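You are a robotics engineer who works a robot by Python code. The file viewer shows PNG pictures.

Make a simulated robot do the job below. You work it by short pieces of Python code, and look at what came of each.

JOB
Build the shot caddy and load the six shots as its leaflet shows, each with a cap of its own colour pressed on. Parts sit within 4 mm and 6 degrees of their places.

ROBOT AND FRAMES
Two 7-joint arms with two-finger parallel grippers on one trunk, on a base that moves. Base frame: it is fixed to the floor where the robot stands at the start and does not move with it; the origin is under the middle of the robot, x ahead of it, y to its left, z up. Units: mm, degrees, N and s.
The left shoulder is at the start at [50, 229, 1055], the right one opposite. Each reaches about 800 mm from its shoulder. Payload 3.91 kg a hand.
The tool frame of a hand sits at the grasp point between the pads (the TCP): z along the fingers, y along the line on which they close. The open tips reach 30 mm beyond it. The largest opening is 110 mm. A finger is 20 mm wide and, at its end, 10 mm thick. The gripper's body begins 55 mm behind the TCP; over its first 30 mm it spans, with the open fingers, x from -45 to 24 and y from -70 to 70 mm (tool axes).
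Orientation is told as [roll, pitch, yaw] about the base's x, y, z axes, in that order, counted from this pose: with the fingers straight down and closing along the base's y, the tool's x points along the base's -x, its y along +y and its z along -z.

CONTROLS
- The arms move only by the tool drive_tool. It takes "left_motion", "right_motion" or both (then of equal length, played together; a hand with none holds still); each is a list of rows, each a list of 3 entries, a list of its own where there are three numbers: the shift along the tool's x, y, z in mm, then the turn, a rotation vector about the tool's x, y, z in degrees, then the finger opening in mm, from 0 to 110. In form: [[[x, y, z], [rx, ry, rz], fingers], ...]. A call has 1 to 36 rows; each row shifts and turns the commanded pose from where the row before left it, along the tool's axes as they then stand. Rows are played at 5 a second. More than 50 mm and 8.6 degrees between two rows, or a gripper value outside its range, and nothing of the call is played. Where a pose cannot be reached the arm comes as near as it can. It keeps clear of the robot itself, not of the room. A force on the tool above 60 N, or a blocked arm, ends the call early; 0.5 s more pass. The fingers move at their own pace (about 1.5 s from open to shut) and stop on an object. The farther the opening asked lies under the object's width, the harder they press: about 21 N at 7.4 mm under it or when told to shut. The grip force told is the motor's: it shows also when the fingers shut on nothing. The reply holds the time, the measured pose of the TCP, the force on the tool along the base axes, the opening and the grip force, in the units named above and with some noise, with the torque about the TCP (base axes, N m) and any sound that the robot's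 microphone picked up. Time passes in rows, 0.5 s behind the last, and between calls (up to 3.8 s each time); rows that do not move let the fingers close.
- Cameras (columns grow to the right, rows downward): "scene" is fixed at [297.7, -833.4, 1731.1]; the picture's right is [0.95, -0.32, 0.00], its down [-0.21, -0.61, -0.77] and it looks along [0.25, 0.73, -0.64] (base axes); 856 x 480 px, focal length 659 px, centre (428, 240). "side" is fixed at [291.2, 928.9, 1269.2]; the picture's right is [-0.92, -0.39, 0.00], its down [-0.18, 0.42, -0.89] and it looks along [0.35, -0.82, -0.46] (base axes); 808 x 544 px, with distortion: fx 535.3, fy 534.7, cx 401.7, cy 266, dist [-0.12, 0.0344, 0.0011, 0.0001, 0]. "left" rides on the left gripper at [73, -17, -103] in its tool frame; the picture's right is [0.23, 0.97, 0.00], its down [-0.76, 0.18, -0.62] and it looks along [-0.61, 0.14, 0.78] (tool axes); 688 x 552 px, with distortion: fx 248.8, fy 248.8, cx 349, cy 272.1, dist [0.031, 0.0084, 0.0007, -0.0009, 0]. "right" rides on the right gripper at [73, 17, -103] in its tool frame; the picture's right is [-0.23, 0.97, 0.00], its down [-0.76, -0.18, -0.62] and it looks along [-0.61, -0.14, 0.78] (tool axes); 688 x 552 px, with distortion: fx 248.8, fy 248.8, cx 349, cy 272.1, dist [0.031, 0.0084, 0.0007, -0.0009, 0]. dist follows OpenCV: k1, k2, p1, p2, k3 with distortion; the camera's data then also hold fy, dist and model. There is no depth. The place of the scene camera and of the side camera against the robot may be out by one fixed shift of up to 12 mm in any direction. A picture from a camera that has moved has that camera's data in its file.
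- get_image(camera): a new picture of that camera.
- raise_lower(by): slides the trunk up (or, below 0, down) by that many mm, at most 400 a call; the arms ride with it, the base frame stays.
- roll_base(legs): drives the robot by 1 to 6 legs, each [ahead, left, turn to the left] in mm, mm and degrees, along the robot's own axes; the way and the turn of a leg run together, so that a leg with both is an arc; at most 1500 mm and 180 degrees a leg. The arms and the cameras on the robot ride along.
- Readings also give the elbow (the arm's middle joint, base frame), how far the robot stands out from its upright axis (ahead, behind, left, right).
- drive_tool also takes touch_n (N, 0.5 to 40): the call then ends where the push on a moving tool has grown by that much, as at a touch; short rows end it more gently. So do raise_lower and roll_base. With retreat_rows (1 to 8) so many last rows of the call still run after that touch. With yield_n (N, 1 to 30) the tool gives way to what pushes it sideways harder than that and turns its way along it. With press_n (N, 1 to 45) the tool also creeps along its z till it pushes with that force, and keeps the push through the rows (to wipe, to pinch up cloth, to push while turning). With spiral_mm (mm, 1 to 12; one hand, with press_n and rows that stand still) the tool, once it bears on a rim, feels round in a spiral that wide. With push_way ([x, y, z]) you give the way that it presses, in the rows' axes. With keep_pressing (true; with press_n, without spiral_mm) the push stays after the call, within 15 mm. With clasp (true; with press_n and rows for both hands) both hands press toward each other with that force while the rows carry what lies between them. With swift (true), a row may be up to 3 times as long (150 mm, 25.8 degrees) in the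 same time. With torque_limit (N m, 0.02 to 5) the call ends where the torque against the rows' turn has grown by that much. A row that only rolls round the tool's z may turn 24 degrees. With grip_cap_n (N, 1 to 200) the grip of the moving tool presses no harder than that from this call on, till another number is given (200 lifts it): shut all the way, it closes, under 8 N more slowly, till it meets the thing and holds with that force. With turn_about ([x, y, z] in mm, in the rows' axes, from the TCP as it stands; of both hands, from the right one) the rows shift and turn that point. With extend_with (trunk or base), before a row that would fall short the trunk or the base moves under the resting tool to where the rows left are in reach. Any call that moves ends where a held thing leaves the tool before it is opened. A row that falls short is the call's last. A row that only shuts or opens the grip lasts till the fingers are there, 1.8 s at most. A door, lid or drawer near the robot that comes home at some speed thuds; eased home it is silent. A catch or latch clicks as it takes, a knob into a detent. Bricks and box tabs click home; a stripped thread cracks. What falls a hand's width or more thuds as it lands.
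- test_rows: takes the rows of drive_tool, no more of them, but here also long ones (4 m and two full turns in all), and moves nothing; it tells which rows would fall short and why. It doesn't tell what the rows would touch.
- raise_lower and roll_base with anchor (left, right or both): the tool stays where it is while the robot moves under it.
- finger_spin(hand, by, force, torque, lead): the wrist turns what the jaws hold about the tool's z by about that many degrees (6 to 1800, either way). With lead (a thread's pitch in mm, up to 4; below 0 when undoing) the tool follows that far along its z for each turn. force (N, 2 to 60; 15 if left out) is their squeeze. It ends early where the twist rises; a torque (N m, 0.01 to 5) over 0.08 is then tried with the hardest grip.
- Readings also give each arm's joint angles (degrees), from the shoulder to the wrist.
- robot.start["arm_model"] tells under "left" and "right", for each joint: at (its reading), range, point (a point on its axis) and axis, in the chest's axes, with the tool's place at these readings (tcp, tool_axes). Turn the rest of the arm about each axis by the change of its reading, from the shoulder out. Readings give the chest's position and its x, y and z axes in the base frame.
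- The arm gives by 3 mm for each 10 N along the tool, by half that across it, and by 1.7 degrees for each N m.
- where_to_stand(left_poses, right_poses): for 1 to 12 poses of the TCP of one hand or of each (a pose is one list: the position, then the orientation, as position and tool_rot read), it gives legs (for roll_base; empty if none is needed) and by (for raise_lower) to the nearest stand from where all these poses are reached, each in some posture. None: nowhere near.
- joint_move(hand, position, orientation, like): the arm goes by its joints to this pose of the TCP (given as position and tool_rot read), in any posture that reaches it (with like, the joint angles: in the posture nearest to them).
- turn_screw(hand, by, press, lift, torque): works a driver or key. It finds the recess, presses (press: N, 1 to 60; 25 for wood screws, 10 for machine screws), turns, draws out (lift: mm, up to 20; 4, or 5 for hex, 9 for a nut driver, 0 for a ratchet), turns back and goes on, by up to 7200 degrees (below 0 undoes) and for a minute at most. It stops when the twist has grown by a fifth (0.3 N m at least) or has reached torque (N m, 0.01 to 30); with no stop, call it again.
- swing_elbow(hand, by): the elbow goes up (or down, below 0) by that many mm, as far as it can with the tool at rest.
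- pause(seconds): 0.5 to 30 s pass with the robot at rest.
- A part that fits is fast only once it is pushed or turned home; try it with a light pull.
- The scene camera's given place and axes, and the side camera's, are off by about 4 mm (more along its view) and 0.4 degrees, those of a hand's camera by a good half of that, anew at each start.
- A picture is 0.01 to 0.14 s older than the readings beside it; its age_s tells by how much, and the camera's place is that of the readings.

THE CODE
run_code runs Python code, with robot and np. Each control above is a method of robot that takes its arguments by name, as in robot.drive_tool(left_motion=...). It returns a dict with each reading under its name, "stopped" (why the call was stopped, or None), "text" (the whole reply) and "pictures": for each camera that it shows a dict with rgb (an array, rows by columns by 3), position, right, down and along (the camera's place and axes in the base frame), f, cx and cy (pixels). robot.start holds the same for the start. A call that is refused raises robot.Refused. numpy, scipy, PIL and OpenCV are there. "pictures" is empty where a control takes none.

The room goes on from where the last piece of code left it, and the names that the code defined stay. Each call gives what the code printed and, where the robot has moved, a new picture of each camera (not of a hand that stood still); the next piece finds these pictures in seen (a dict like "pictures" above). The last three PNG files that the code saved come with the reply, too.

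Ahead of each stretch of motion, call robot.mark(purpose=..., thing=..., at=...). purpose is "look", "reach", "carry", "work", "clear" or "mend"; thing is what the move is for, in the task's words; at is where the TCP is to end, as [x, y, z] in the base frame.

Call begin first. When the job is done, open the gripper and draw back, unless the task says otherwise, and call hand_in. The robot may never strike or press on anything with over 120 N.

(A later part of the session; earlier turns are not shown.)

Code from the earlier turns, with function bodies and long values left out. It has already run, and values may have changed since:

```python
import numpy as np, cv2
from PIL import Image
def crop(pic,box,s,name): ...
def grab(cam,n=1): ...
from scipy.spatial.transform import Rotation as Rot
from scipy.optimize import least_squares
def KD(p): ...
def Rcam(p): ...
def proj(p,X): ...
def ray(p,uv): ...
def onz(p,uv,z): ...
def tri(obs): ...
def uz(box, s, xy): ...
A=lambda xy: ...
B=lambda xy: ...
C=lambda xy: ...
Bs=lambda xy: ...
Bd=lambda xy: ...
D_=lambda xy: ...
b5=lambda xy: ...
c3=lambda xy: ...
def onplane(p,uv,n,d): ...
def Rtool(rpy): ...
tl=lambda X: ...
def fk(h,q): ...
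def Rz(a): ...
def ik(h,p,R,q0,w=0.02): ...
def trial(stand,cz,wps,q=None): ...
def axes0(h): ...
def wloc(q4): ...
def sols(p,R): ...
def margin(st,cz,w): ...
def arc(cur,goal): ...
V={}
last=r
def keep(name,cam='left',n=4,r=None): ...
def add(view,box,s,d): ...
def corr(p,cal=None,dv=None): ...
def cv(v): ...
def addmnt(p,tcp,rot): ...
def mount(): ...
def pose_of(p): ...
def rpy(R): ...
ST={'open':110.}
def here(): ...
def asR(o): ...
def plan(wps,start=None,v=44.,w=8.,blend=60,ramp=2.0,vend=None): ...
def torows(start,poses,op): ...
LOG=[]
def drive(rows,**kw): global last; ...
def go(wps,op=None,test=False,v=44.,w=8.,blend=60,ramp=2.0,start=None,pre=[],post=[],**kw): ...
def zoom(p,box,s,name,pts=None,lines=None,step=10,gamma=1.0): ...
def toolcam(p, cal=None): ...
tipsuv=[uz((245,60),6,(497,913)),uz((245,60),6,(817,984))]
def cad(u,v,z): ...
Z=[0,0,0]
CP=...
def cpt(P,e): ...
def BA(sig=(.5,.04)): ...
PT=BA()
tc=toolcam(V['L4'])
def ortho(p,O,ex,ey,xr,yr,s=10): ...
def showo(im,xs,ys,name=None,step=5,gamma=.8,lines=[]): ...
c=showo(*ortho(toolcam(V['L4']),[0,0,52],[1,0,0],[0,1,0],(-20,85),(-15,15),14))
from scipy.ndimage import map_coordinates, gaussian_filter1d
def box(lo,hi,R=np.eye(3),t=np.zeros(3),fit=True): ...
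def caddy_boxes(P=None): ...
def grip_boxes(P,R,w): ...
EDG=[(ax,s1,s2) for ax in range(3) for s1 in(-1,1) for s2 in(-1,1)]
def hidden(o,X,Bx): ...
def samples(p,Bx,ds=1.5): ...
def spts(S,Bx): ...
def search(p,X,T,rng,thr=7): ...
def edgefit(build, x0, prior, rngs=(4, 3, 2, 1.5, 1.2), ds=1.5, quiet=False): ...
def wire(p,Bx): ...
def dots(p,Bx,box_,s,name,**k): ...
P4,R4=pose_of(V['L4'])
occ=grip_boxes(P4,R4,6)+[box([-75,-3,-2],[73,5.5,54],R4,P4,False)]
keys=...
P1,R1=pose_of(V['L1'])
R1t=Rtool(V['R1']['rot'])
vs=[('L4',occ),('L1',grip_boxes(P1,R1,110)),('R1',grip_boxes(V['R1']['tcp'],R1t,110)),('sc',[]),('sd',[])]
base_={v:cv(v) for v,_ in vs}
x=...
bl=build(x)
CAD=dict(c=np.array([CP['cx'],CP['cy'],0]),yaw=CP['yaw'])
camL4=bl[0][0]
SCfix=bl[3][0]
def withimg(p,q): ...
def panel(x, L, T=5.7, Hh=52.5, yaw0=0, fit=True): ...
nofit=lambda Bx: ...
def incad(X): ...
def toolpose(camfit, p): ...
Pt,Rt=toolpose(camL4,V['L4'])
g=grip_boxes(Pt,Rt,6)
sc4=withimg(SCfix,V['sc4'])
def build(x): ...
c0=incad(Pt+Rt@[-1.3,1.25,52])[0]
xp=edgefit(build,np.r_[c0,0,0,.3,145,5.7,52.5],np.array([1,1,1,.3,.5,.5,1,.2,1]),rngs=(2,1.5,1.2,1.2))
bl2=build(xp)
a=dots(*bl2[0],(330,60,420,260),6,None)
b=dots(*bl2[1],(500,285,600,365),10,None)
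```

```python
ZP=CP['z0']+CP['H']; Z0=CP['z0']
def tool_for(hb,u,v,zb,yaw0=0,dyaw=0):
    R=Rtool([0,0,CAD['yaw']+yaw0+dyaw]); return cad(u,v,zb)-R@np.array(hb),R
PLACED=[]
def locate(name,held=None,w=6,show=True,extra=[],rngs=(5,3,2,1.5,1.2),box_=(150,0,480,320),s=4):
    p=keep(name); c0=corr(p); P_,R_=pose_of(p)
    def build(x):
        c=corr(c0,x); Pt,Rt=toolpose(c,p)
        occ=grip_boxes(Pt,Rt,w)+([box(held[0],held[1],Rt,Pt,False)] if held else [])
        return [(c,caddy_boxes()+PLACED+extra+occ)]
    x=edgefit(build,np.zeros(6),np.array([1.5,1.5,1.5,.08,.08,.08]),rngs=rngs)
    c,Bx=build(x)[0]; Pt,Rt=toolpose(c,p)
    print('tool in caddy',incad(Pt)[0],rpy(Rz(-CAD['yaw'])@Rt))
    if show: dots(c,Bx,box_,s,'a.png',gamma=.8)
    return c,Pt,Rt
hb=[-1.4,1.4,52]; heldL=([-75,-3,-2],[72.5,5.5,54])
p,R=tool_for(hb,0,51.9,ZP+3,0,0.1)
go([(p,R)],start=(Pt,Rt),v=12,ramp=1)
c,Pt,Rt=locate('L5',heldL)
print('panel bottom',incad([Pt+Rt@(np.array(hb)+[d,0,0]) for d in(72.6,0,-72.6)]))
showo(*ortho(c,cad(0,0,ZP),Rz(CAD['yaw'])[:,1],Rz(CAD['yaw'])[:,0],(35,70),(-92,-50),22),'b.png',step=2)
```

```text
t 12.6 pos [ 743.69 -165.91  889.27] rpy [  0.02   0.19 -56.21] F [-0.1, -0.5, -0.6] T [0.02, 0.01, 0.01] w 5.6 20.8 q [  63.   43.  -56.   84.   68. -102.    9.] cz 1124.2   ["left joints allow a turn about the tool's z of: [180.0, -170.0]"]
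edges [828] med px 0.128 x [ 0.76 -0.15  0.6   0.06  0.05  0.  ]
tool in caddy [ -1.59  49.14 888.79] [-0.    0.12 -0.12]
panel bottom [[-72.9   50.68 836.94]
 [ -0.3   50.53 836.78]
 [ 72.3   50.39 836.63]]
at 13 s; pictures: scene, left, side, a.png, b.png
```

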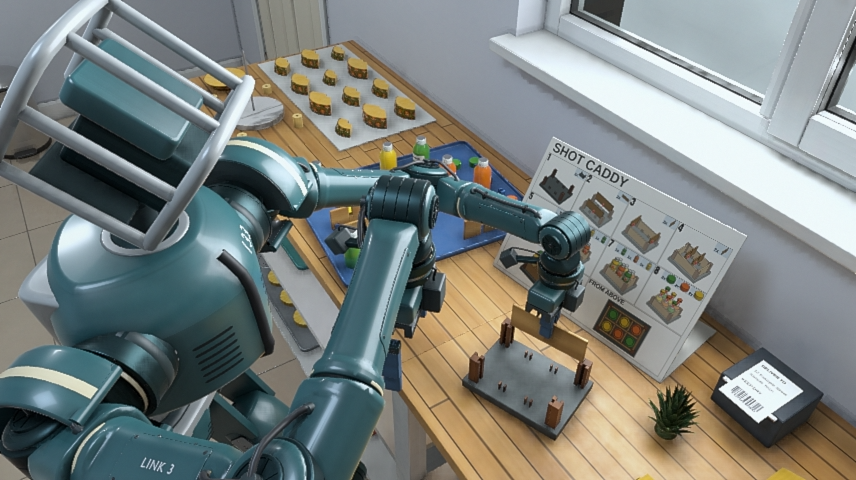

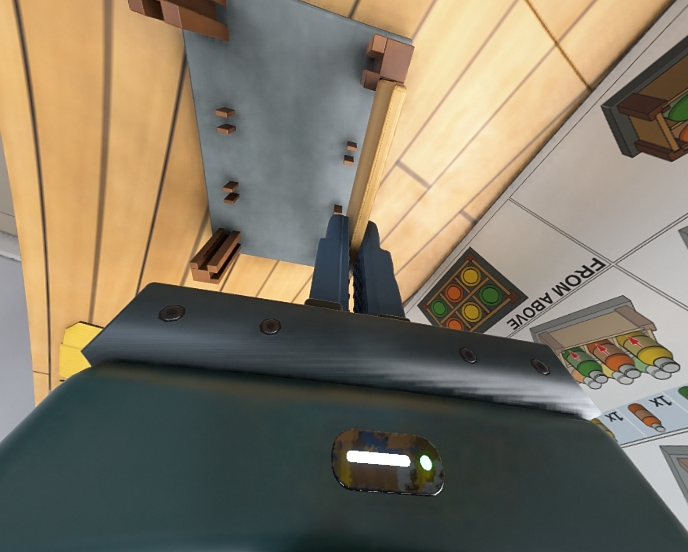

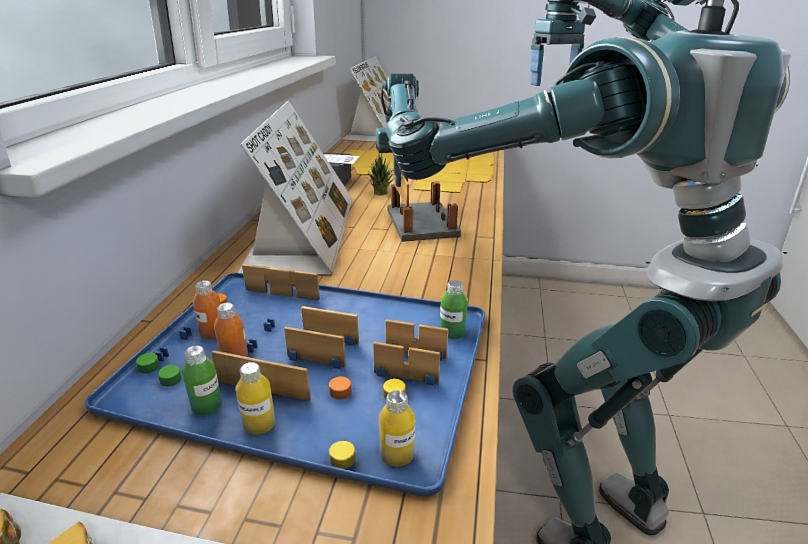

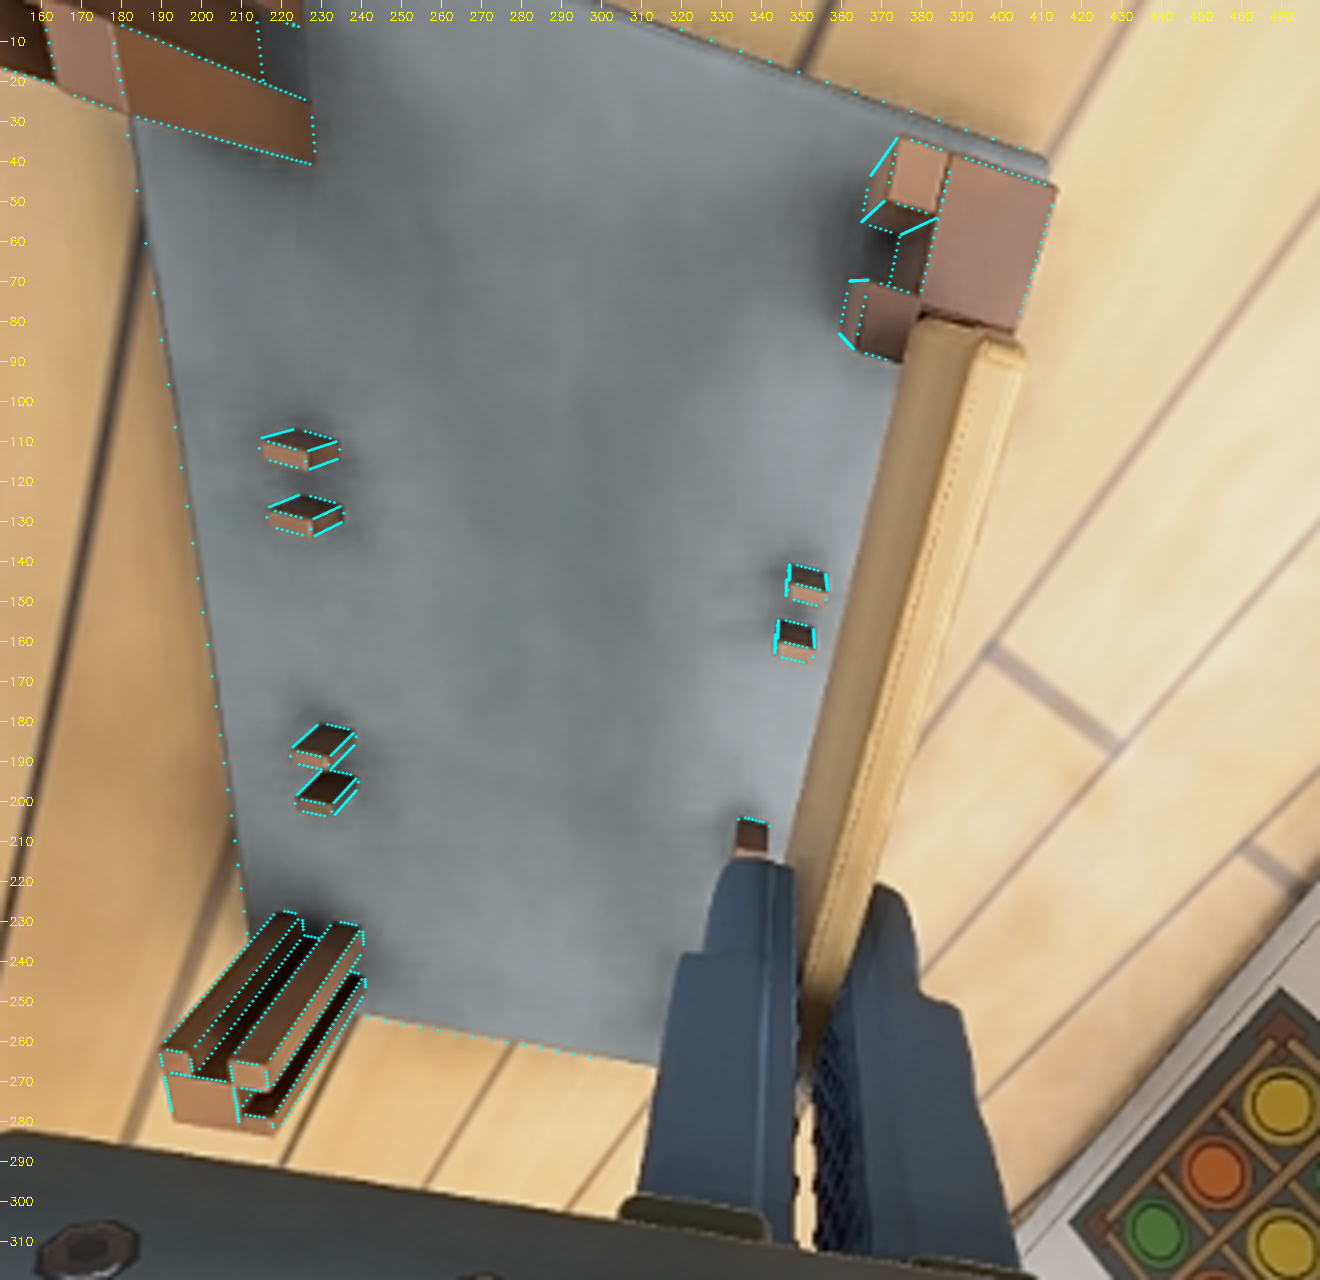

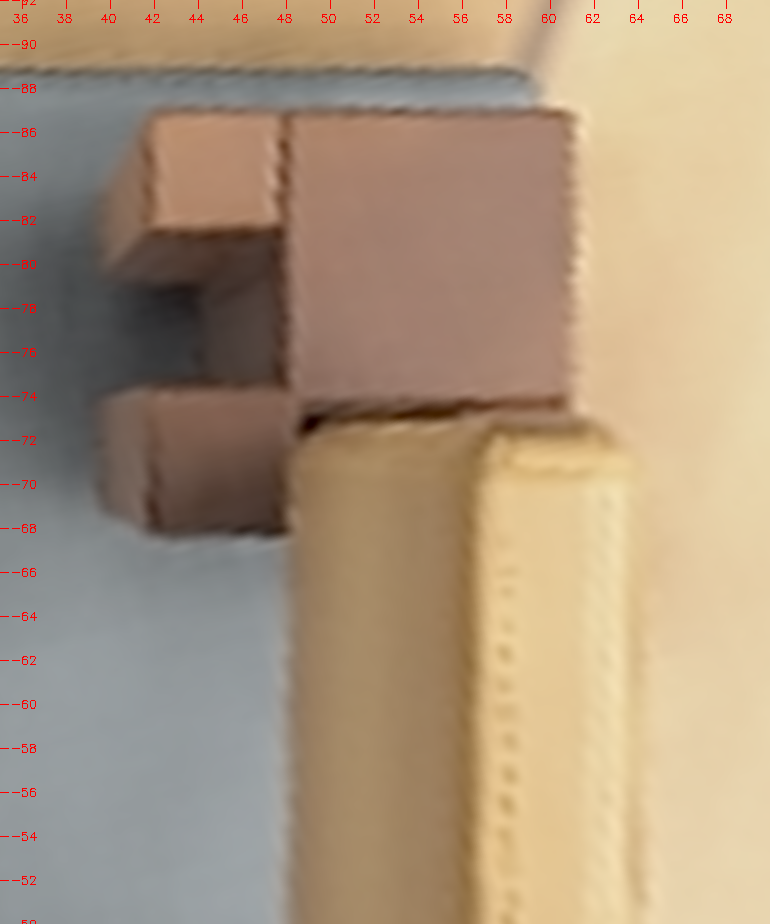

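```python
p1,R=tool_for(hb,0,51.8,ZP+2,0,0.05); p2,_=tool_for(hb,0,51.8,Z0-2,0,0.05)
rows=torows((Pt,Rt),[(p1,R),(p1-[0,0,1],R)]+[(p1+(p2-p1)*s,R) for s in (.08,.3,.55,.8,.92,1)],0)
drive(rows,touch_n=5)
c,Pt,Rt=locate('L6',heldL)
print('panel bottom',incad([Pt+Rt@(np.array(hb)+[d,0,0]) for d in(72.6,0,-72.6)]))
```

```text
t 16.1 pos [ 743.93 -164.79  833.87] rpy [ -0.     0.25 -56.19] F [-0.4, -1.3, 1.2] T [-0.01, -0.04, -0.01] w 5.6 21.6 q [ 58.  42. -57.  81.  65. -95.   7.] cz 1124.4 STOP stopped in row 8 (left hand): the force on the tool changed by as much as was asked; the commanded pose now lies on the row's line, as far along as the tool got ["left joints allow a turn about the tool's z of: [180.0, -180.0]", "stopped in row 8 (left hand): the force on the tool changed by as much as was asked; the commanded pose now lies on the row's line, as far along as the tool got"]
edges [521] med px 0.16000000000000003 x [ 2.56  0.08  1.29 -0.03  0.31  0.16]
tool in caddy [ -2.24  51.24 832.87] [-0.34  0.21 -0.13]
panel bottom [[-73.62  52.5  781.12]
 [ -1.02  52.33 780.86]
 [ 71.58  52.16 780.59]]
at 16 s; pictures: scene, left, side, a.png
```

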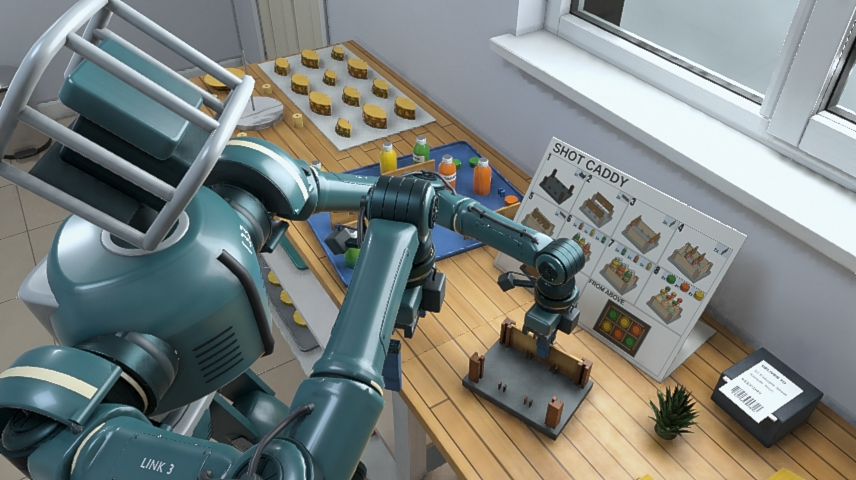

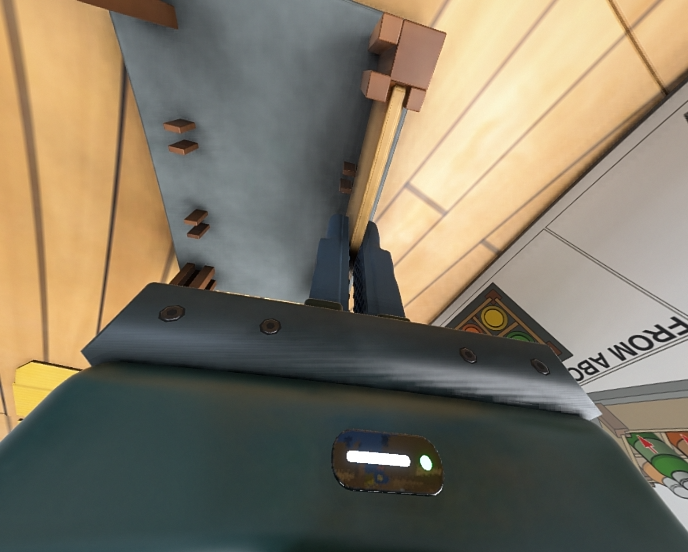

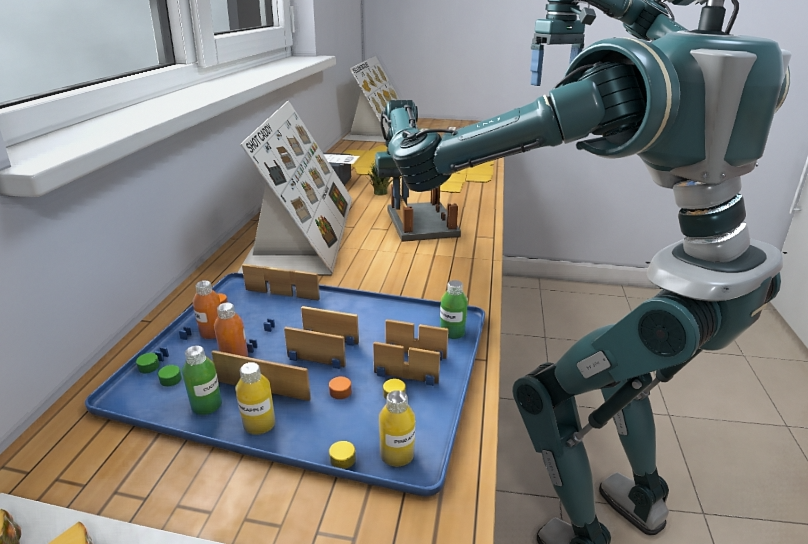

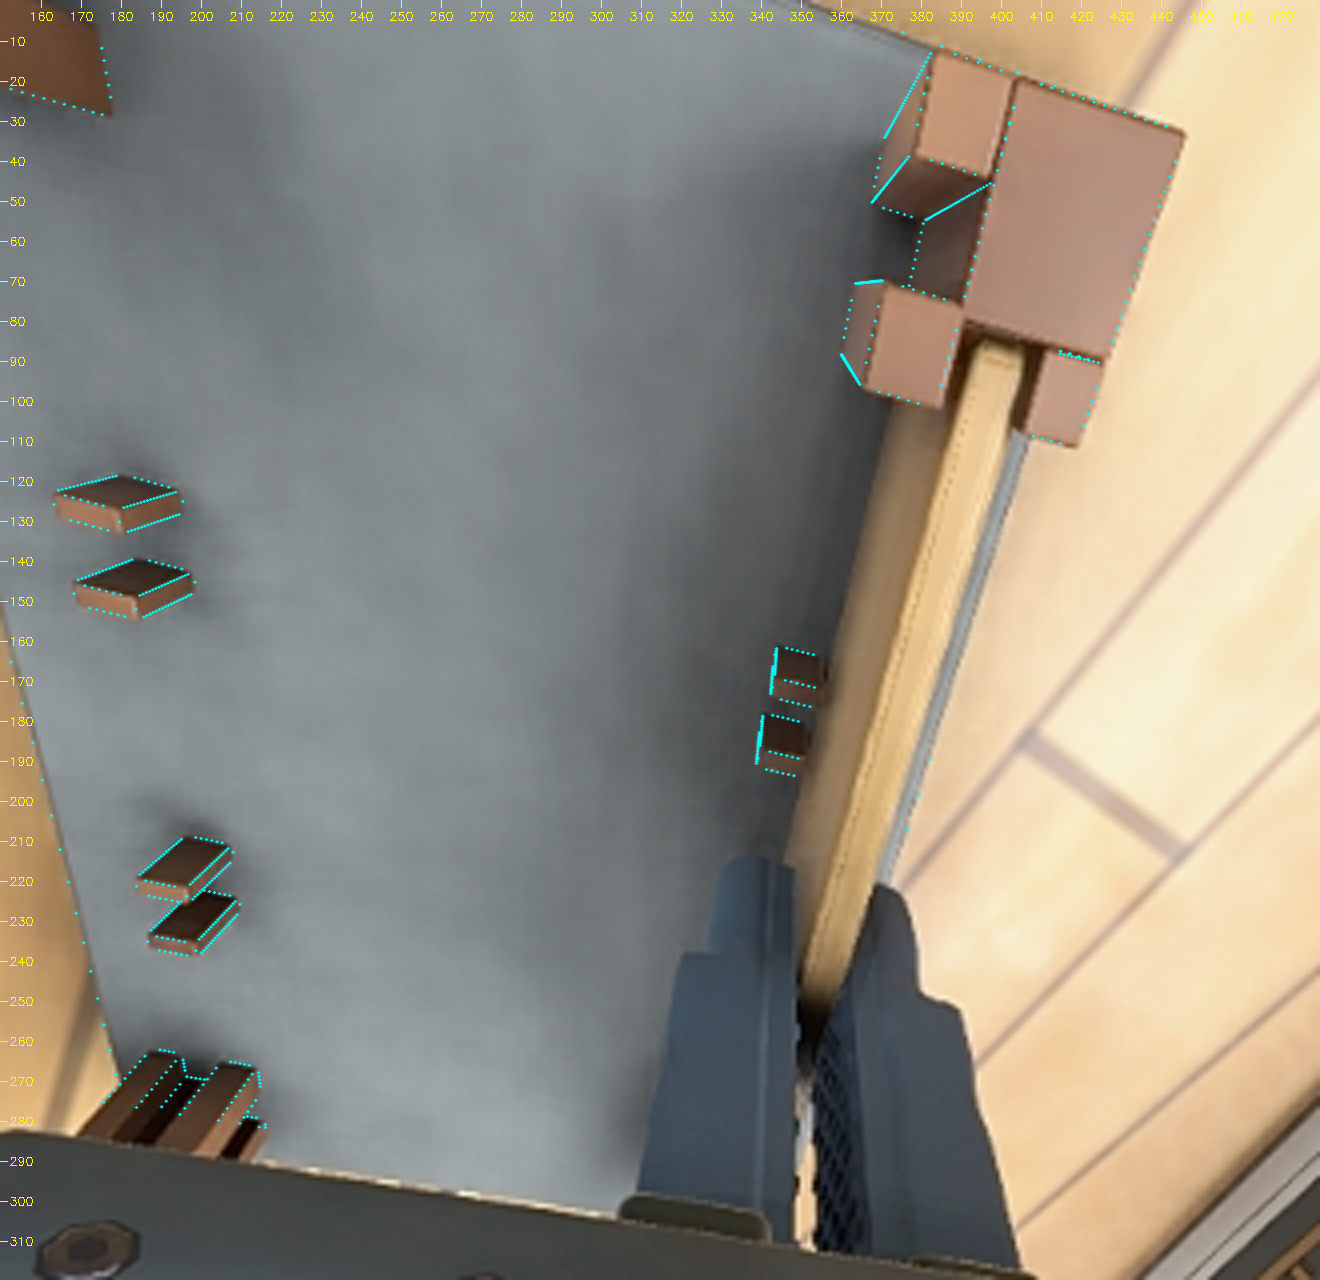

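```python
_M=mount()[1]; _t=np.array([73.8,-17.1,-102.7])
def mount(): return _t,_M
OFF=[]
def srcs(r,p):
    Pc,Rc=pose_of(p); Pr,Rr=np.array(r['left_position']),Rtool(r['left_tool_rot'])
    a,R,_=fk('left',np.array(r['left_joint angles'])); ca=np.array(r['chest axes']).T; U,_,Vt=np.linalg.svd(ca); ca=U@Vt
    return (Pc,Rc),(Pr,Rr),(ca@a+np.array(r['chest position']),ca@R)
for k in ['L1','L2','L3','L4','L5','L6']:
    p=V[k]; s=srcs({'left_position':p['tcp'],'left_tool_rot':p['rot'],'left_joint angles':p['q'],'chest axes':p['cax'],'chest position':p['chest']},p)
    OFF.append(np.r_[(s[0][0]-s[1][0])@s[0][1],(s[0][0]-s[2][0])@s[0][1]])
print(np.array(OFF))
def fused(r,p):
    s=srcs(r,p); o=np.mean(OFF,0); R=Rot.from_matrix([a[1] for a in s]).mean().as_matrix()
    return (s[0][0]+s[1][0]+R@o[:3]+s[2][0]+R@o[3:])/3,R
CUR=fused(last,V['L6']); CMD=[CUR[0].copy(),CUR[1].copy()]
def here(): return CUR
def drive(rows,**kw):
    global last,CUR
    r=robot.drive_tool(left_motion=rows,**kw); last=r; ST['open']=rows[-1][2]; LOG.append(r['text'])
    p=r['pictures'].get('left') or robot.get_image(camera='left')['pictures']['left']
    s=srcs(r,p); OFF.append(np.r_[(s[0][0]-s[1][0])@s[0][1],(s[0][0]-s[2][0])@s[0][1]]); CUR=fused(r,p); P_,R_=CUR
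    for a,b,_ in rows: CMD[0]=CMD[0]+CMD[1]@np.array(a,float); CMD[1]=CMD[1]@Rot.from_rotvec(np.radians(b)).as_matrix()
    if r['stopped'] or 'press_n' in kw: CMD[0][2]=P_[2]
    std=('t:','left_','right_','trunk','robot x','stands','chest','left joints allow','stopped')
    print('t',r['t'],'pos',P_,'rpy',rpy(R_),'| -cmd',P_-CMD[0],rpy(R_)-rpy(CMD[1]),'| F',r['left_contact_force'],'T',r['left_torque'],'w',r['left_gripper_width'],r['left_finger_force'],'q',np.round(r['left_joint angles']),'cz',r['chest position'][2],'STOP '+r['stopped'][:70] if r['stopped'] else '',[l for l in r['text'].split('\n') if not l.startswith(std)])
    return r
def keep(name,cam='left',n=4):
    p=grab(cam,n); p['cam']=cam
    if cam=='left':
        P_,R_=CUR; M=_M@R_.T; p.update(position=P_+R_@_t,right=M[0],down=M[1],along=M[2])
    V[name]=p; return p
def rel(dz=0): return CUR[0]+[0,0,dz]
PLACED.append(panel([0,51.9,Z0,0,0,0],145.2,5.8,52,fit=False))
robot.mark(purpose='clear',thing='long wall',at=list(rel(60)))
go([(rel(60),None)],pre=[[Z,Z,22]],op=22,ramp=1,v=30)
LA=(PT['LA_lo']+PT['LA_hi'])/2; print(LA)
robot.mark(purpose='reach',thing='long wall',at=[LA[0],LA[1],820])
go([(rel(25),None,30),((660,100,930),-18,150),((LA[0]-3,LA[1]-40,905),6,40),((LA[0],LA[1],872),8.1)],op=28)
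keep('L7'); zoom(cv('L7'),(200,20,600,330),3,'a.png',pts=list(PT.values()))
zoom(grab('scene',4),(455,305,605,445),7,'b.png')
```

```text
[[-0.84  1.47 -2.92 -1.49  1.83 -1.53]
 [-2.25  0.13 -1.   -2.64  0.97 -1.38]
 [-3.45  0.16 -1.56 -3.21  0.89 -1.25]
 [-1.67  3.82 -0.64 -0.16  3.96 -1.55]
 [-1.33  2.12 -1.77 -0.73  1.77 -2.  ]
 [-2.    0.25 -0.39 -0.3   0.72 -1.65]]
t 17.7 pos [ 747.27 -165.07  894.91] rpy [  0.04   0.18 -56.3 ] | -cmd [ 0.48  0.46 -0.77] [ 0.04 -0.01 -0.04] | F [0.5, 0.4, -0.5] T [0.0, -0.02, -0.02] w 22.5 0.1 q [  63.   43.  -55.   84.   68. -103.    8.] cz 1124.4  []
[689.99 465.72 819.94]
t 21.8 pos [686.68 465.71 872.21] rpy [-0.07 -0.06  8.13] | -cmd [-2.37  0.49 -0.41] [-0.06 -0.1  -0.02] | F [0.4, 0.2, -0.1] T [0.0, 0.02, -0.01] w 28.3 0.1 q [ 51. 104. -89.  51. 122. -68. -19.] cz 1125.6  []
at 22 s; pictures: scene, left, side, a.png, b.png
```

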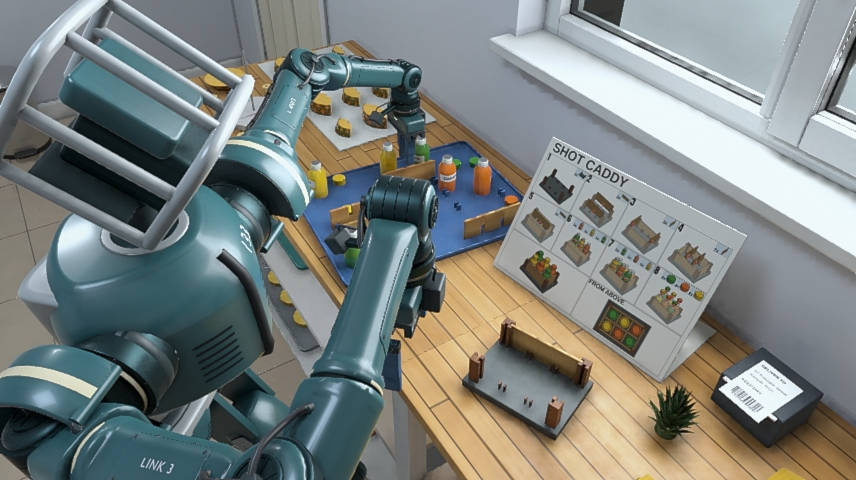

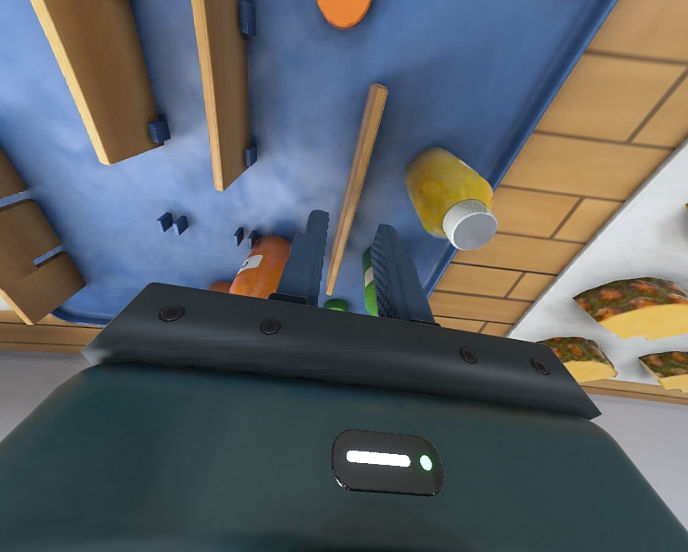

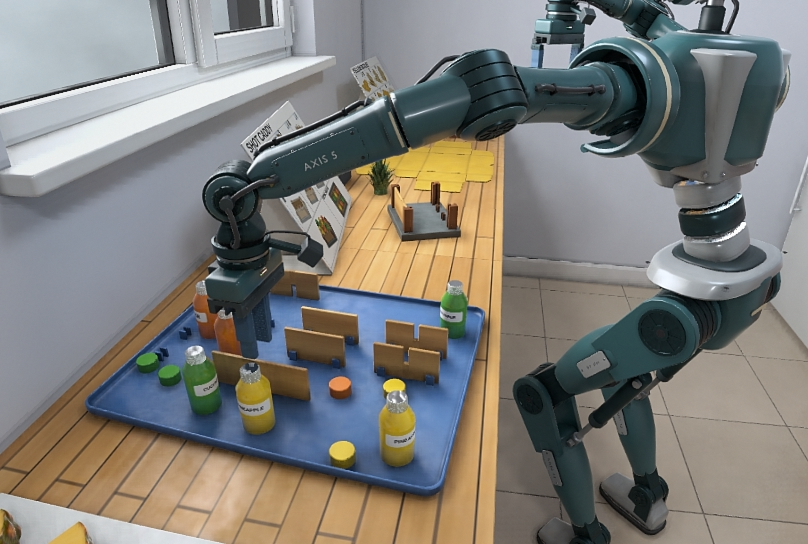

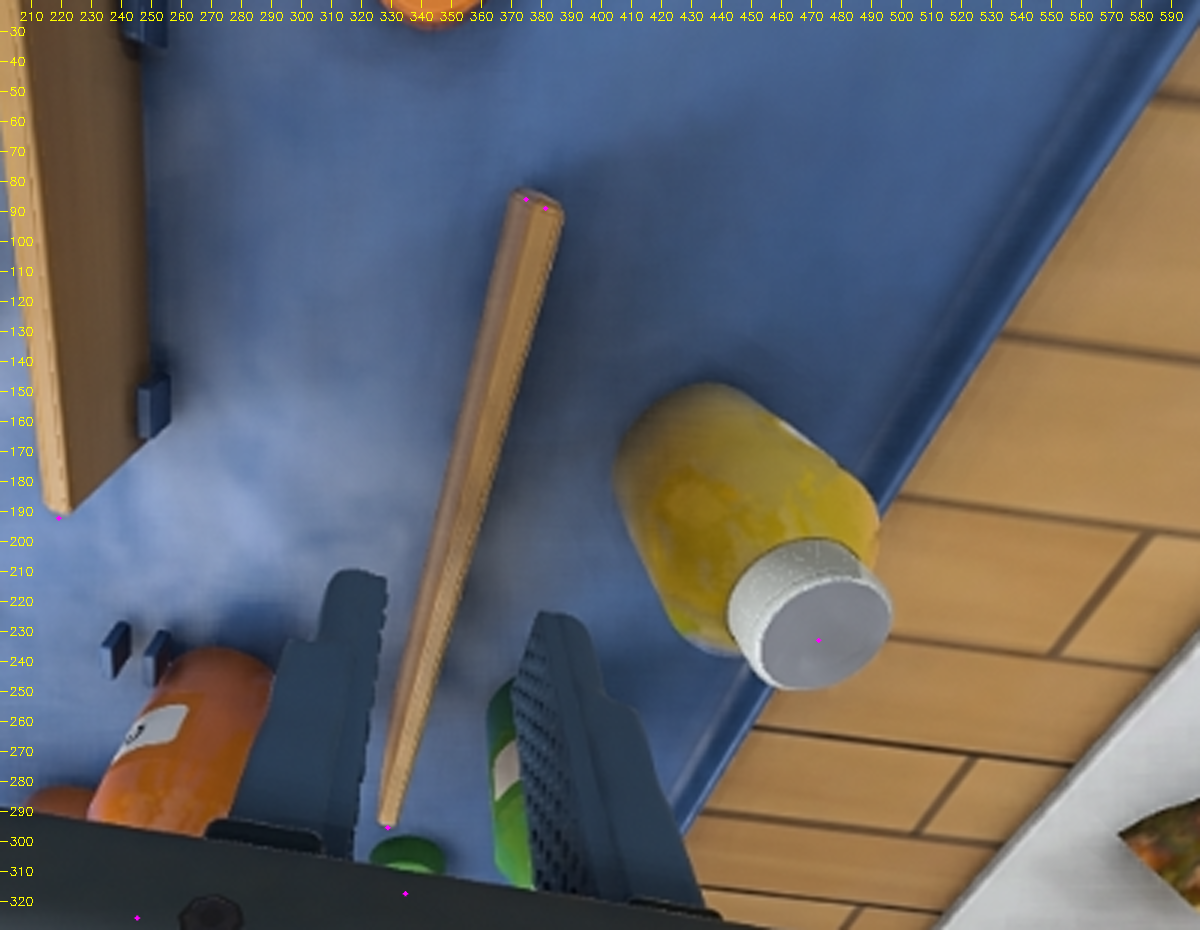

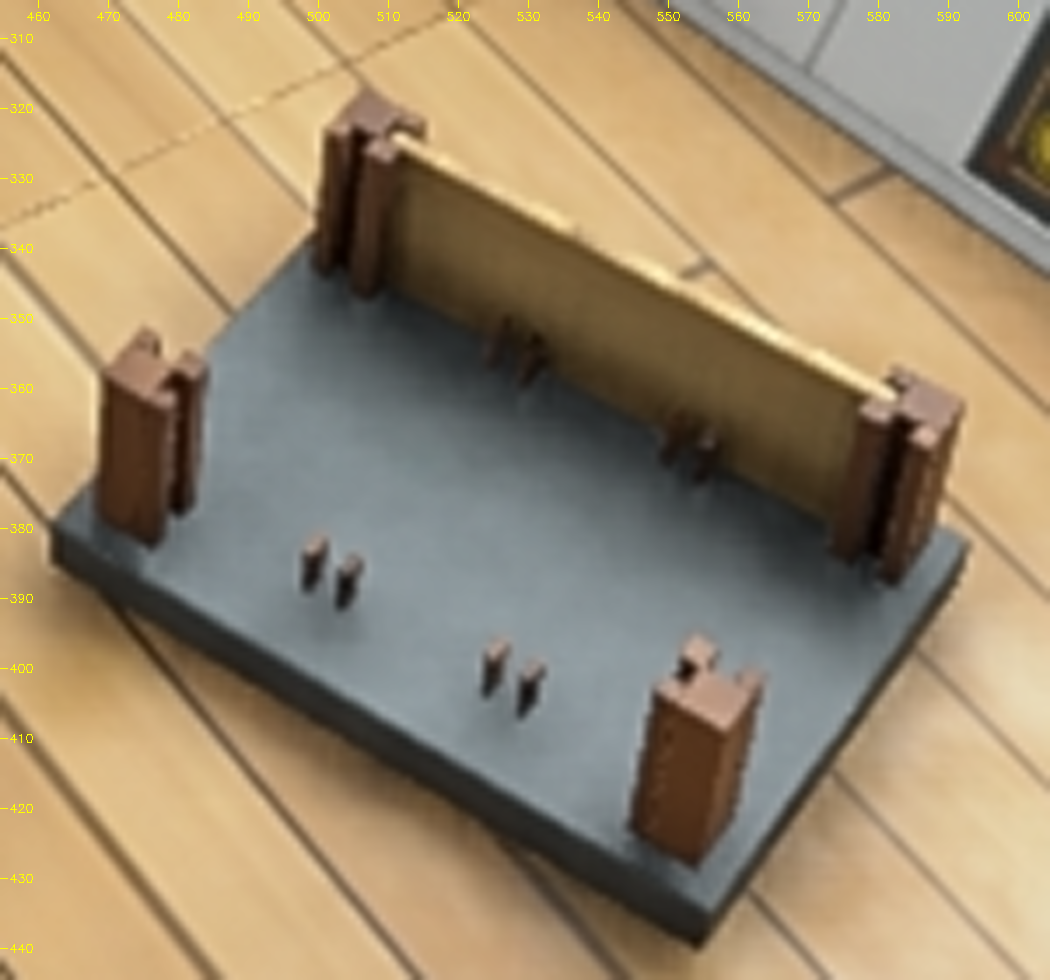

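```python
ZT=767.5
def traypanel(view,c,yaw,L,w=28,notch=False):
    p=cv(view); P_,R_=CUR; occ=grip_boxes(P_,R_,w)
    def build(x): return [(p,[box([-L/2,-2.8,0],[L/2,2.8,52],Rz(x[3]),x[:3])]+occ)]
    x=edgefit(build,[c[0],c[1],ZT,yaw],np.array([3,3,.3,2]),ds=1.,rngs=(5,3,2,1.5,1.2))
    dots(*build(x)[0],(280,40,450,320),4,'a.png'); return x
xa=traypanel('L7',LA,8.1,145)
robot.mark(purpose='reach',thing='long wall',at=[xa[0],xa[1],820])
go([((xa[0],xa[1],820),xa[3])],op=28,v=25,post=[[Z,Z,0]])
assert 2<last['left_gripper_width']<8
keep('L8'); g8=CUR
robot.mark(purpose='carry',thing='long wall',at=list(cad(0,-52,830)))
go([(rel(100),None,50),((650,150,935),-15,150),(cad(0,-52,925),CAD['yaw'],30),(cad(0,-52,ZP+52.5+5),CAD['yaw'])],op=0,post=[[Z,Z,0]]*2)
heldL=([-75,-4.5,-2],[74,4.5,54])
c,Pt,Rt=locate('L9',heldL,box_=(300,0,640,320))
def inhand(view,name='b.png',xr=(5,85)):
    t=toolcam(V[view])
    Image.fromarray(np.vstack([showo(*ortho(t,[0,0,z],[1,0,0],[0,1,0],xr,(-12,12),18),step=2) for z in (0,52)])).save(name)
inhand('L9')
```

```text
edges [169] med px 0.24 x [688.85 465.79 767.61   7.54]
t 23.8 pos [688.77 465.98 819.62] rpy [-0.05  0.02  7.71] | -cmd [-2.35  0.65 -0.79] [-0.11 -0.08  0.15] | F [0.0, 0.2, 0.4] T [0.07, 0.03, 0.02] w 5.4 21.5 q [ 51.  98. -99.  46. 131. -62. -23.] cz 1125.5  []
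t 28.5 pos [ 661.18 -224.58  891.15] rpy [  0.12  -0.08 -56.23] | -cmd [-0.75 -0.51 -0.01] [ 0.14 -0.21  0.05] | F [-2.2, 1.7, 2.5] T [-0.07, -0.01, -0.05] w 5.4 21.1 q [  66.   39.  -65.   96.   72. -101.   27.] cz 1124.8  []
edges [842] med px 0.168 x [ 1.39  0.05  0.97 -0.11  0.    0.06]
tool in caddy [  1.04 -51.34 890.29] [ 0.06  0.02 -0.06]
at 29 s; pictures: scene, left, side, a.png, b.png
```

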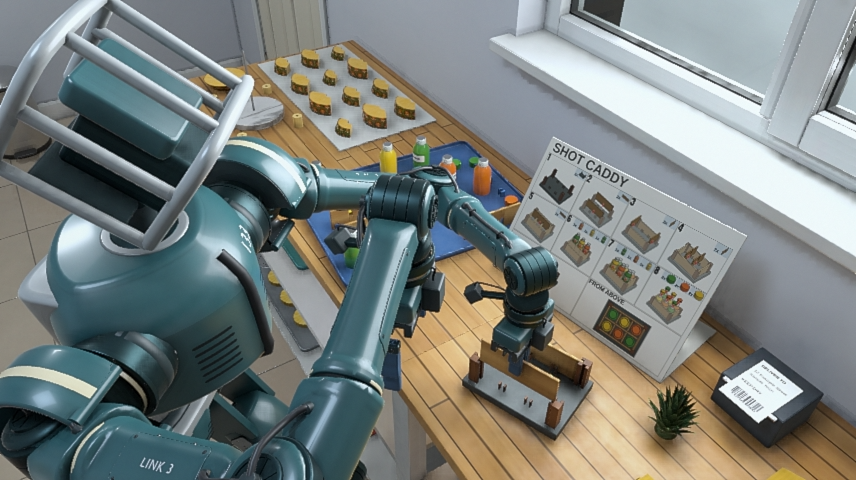

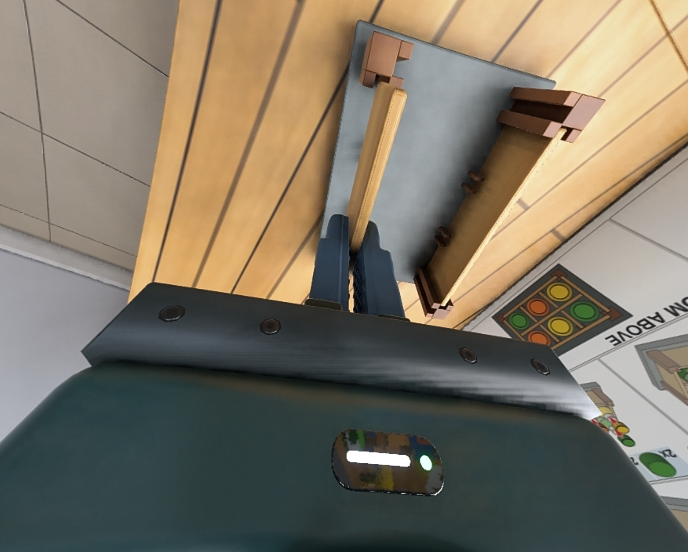

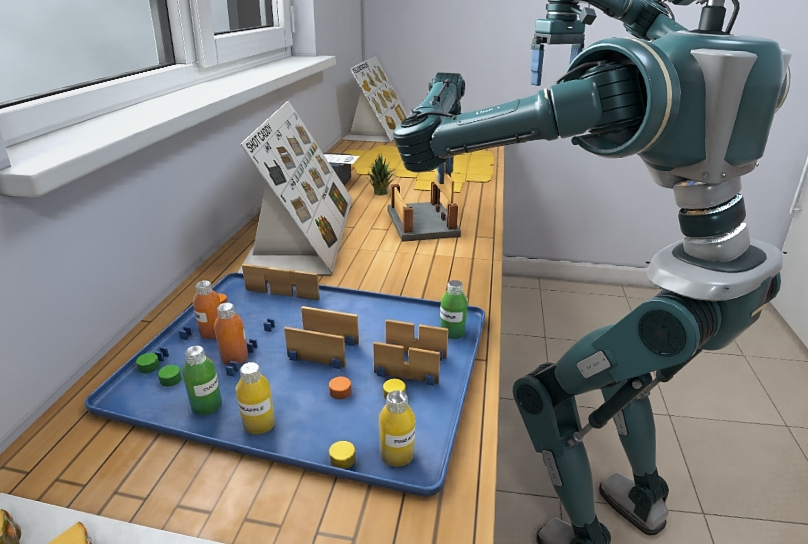

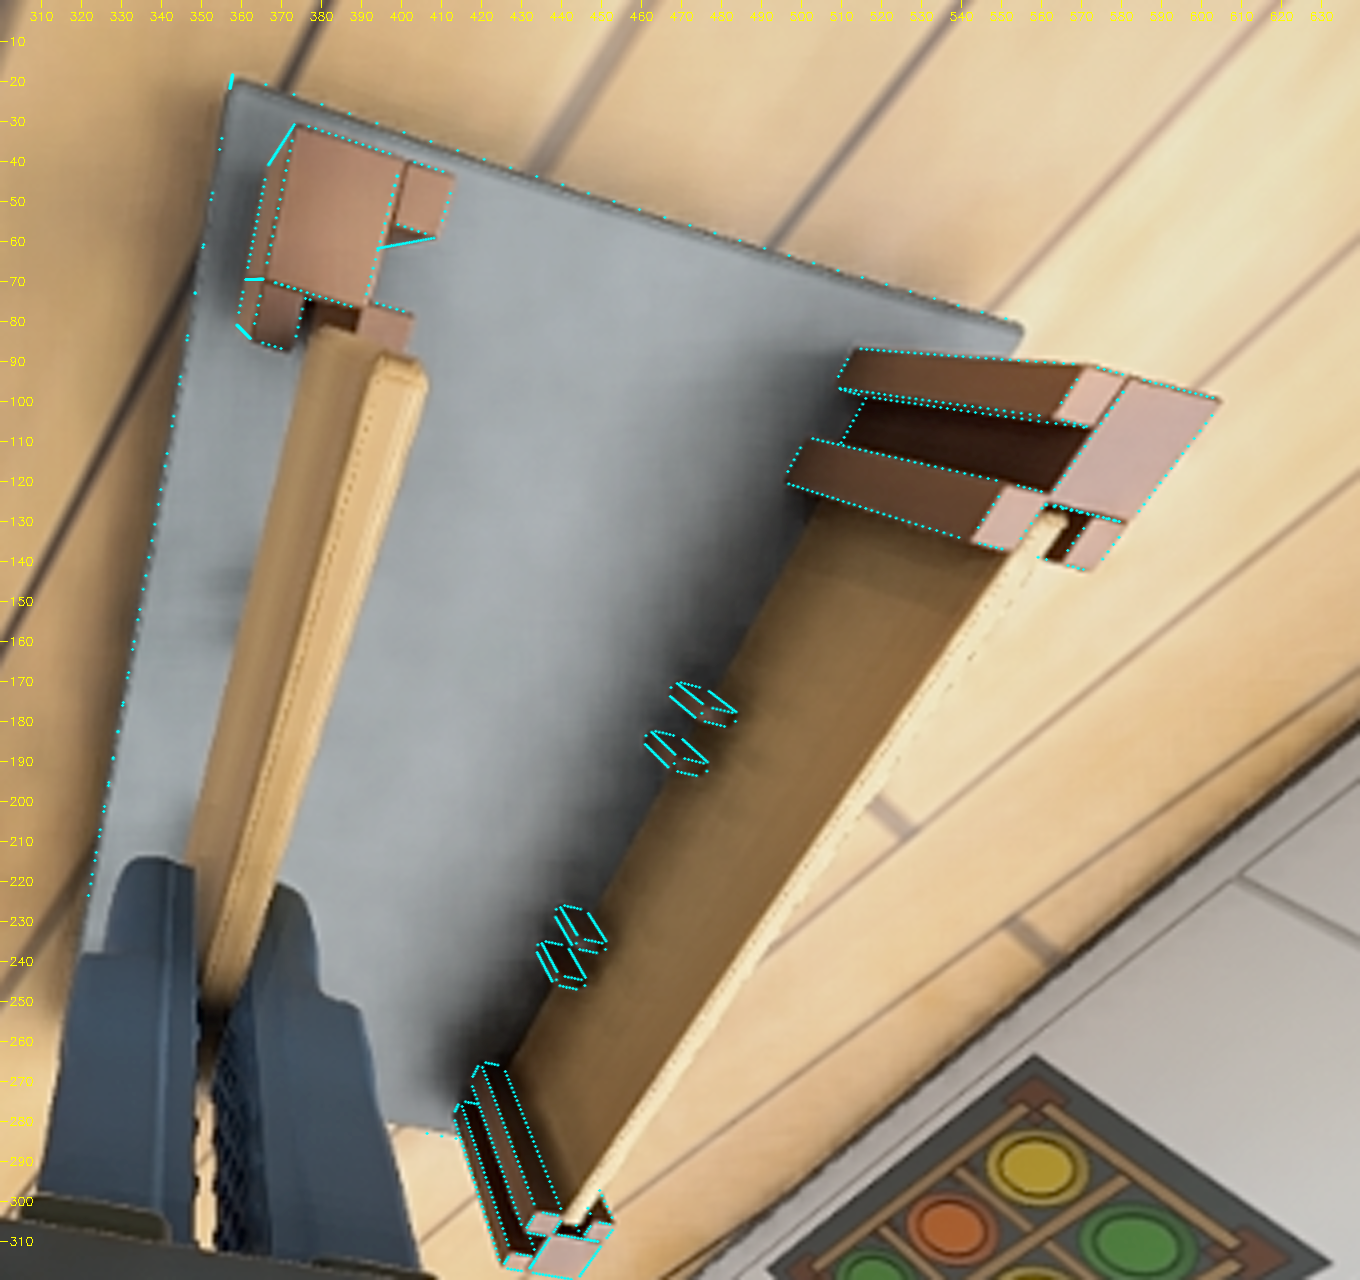

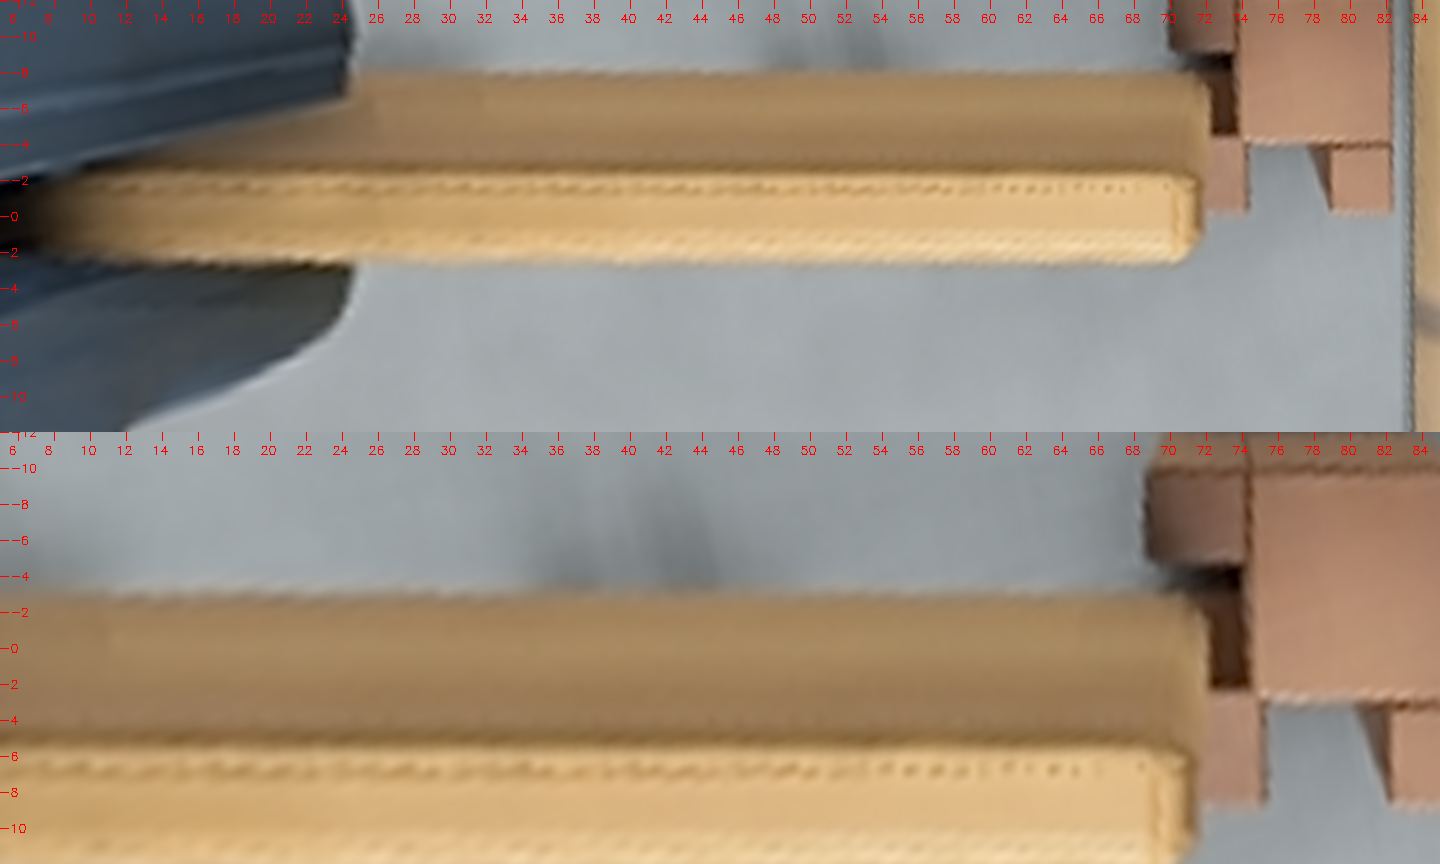

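```python
def insert(hb,u,v,yaw0,zent,start,touch=5,dyaw=0,zend=None):
    p1,R=tool_for(hb,u,v,zent+2.2,yaw0,dyaw); p2,_=tool_for(hb,u,v,(Z0 if zend is None else zend)-2,yaw0,dyaw); L=p1[2]-p2[2]
    ds=[0,1,4]+list(np.linspace(4,L-4,int(np.ceil((L-8)/15))+1)[1:])+[L]
    rows=torows(start,[(p1-[0,0,d],R) for d in ds],0)
    r=drive(rows,touch_n=touch); print('bottom at',CUR[0][2]-hb[2],'(rel. to entry start: went',start[0][2]-CUR[0][2],')'); return r
hb=[-0.4,0,52.5]
insert(hb,0,-51.9,0,ZP,(Pt,Rt))
c,Pt,Rt=locate('L10',heldL,box_=(300,0,640,320))
```

```text
t 29.7 pos [ 660.56 -223.34  889.69] rpy [  0.06  -0.37 -55.98] | -cmd [ 0.04 -0.22  0.  ] [ 0.14 -0.48  0.24] | F [-0.3, 0.4, -0.3] T [0.0, 0.01, -0.02] w 5.4 20.8 q [  66.   39.  -65.   96.   72. -100.   28.] cz 1124.6 STOP stopped in row 4 (left hand): the force on the tool changed by as much []
bottom at 837.1907782357758 (rel. to entry start: went 0.5982051571046441 )
edges [837] med px 0.17200000000000001 x [ 0.95  0.06  1.1  -0.06  0.    0.1 ]
tool in caddy [ -0.05 -51.56 888.79] [-0.02 -0.33  0.22]
at 30 s; pictures: scene, side, a.png
```

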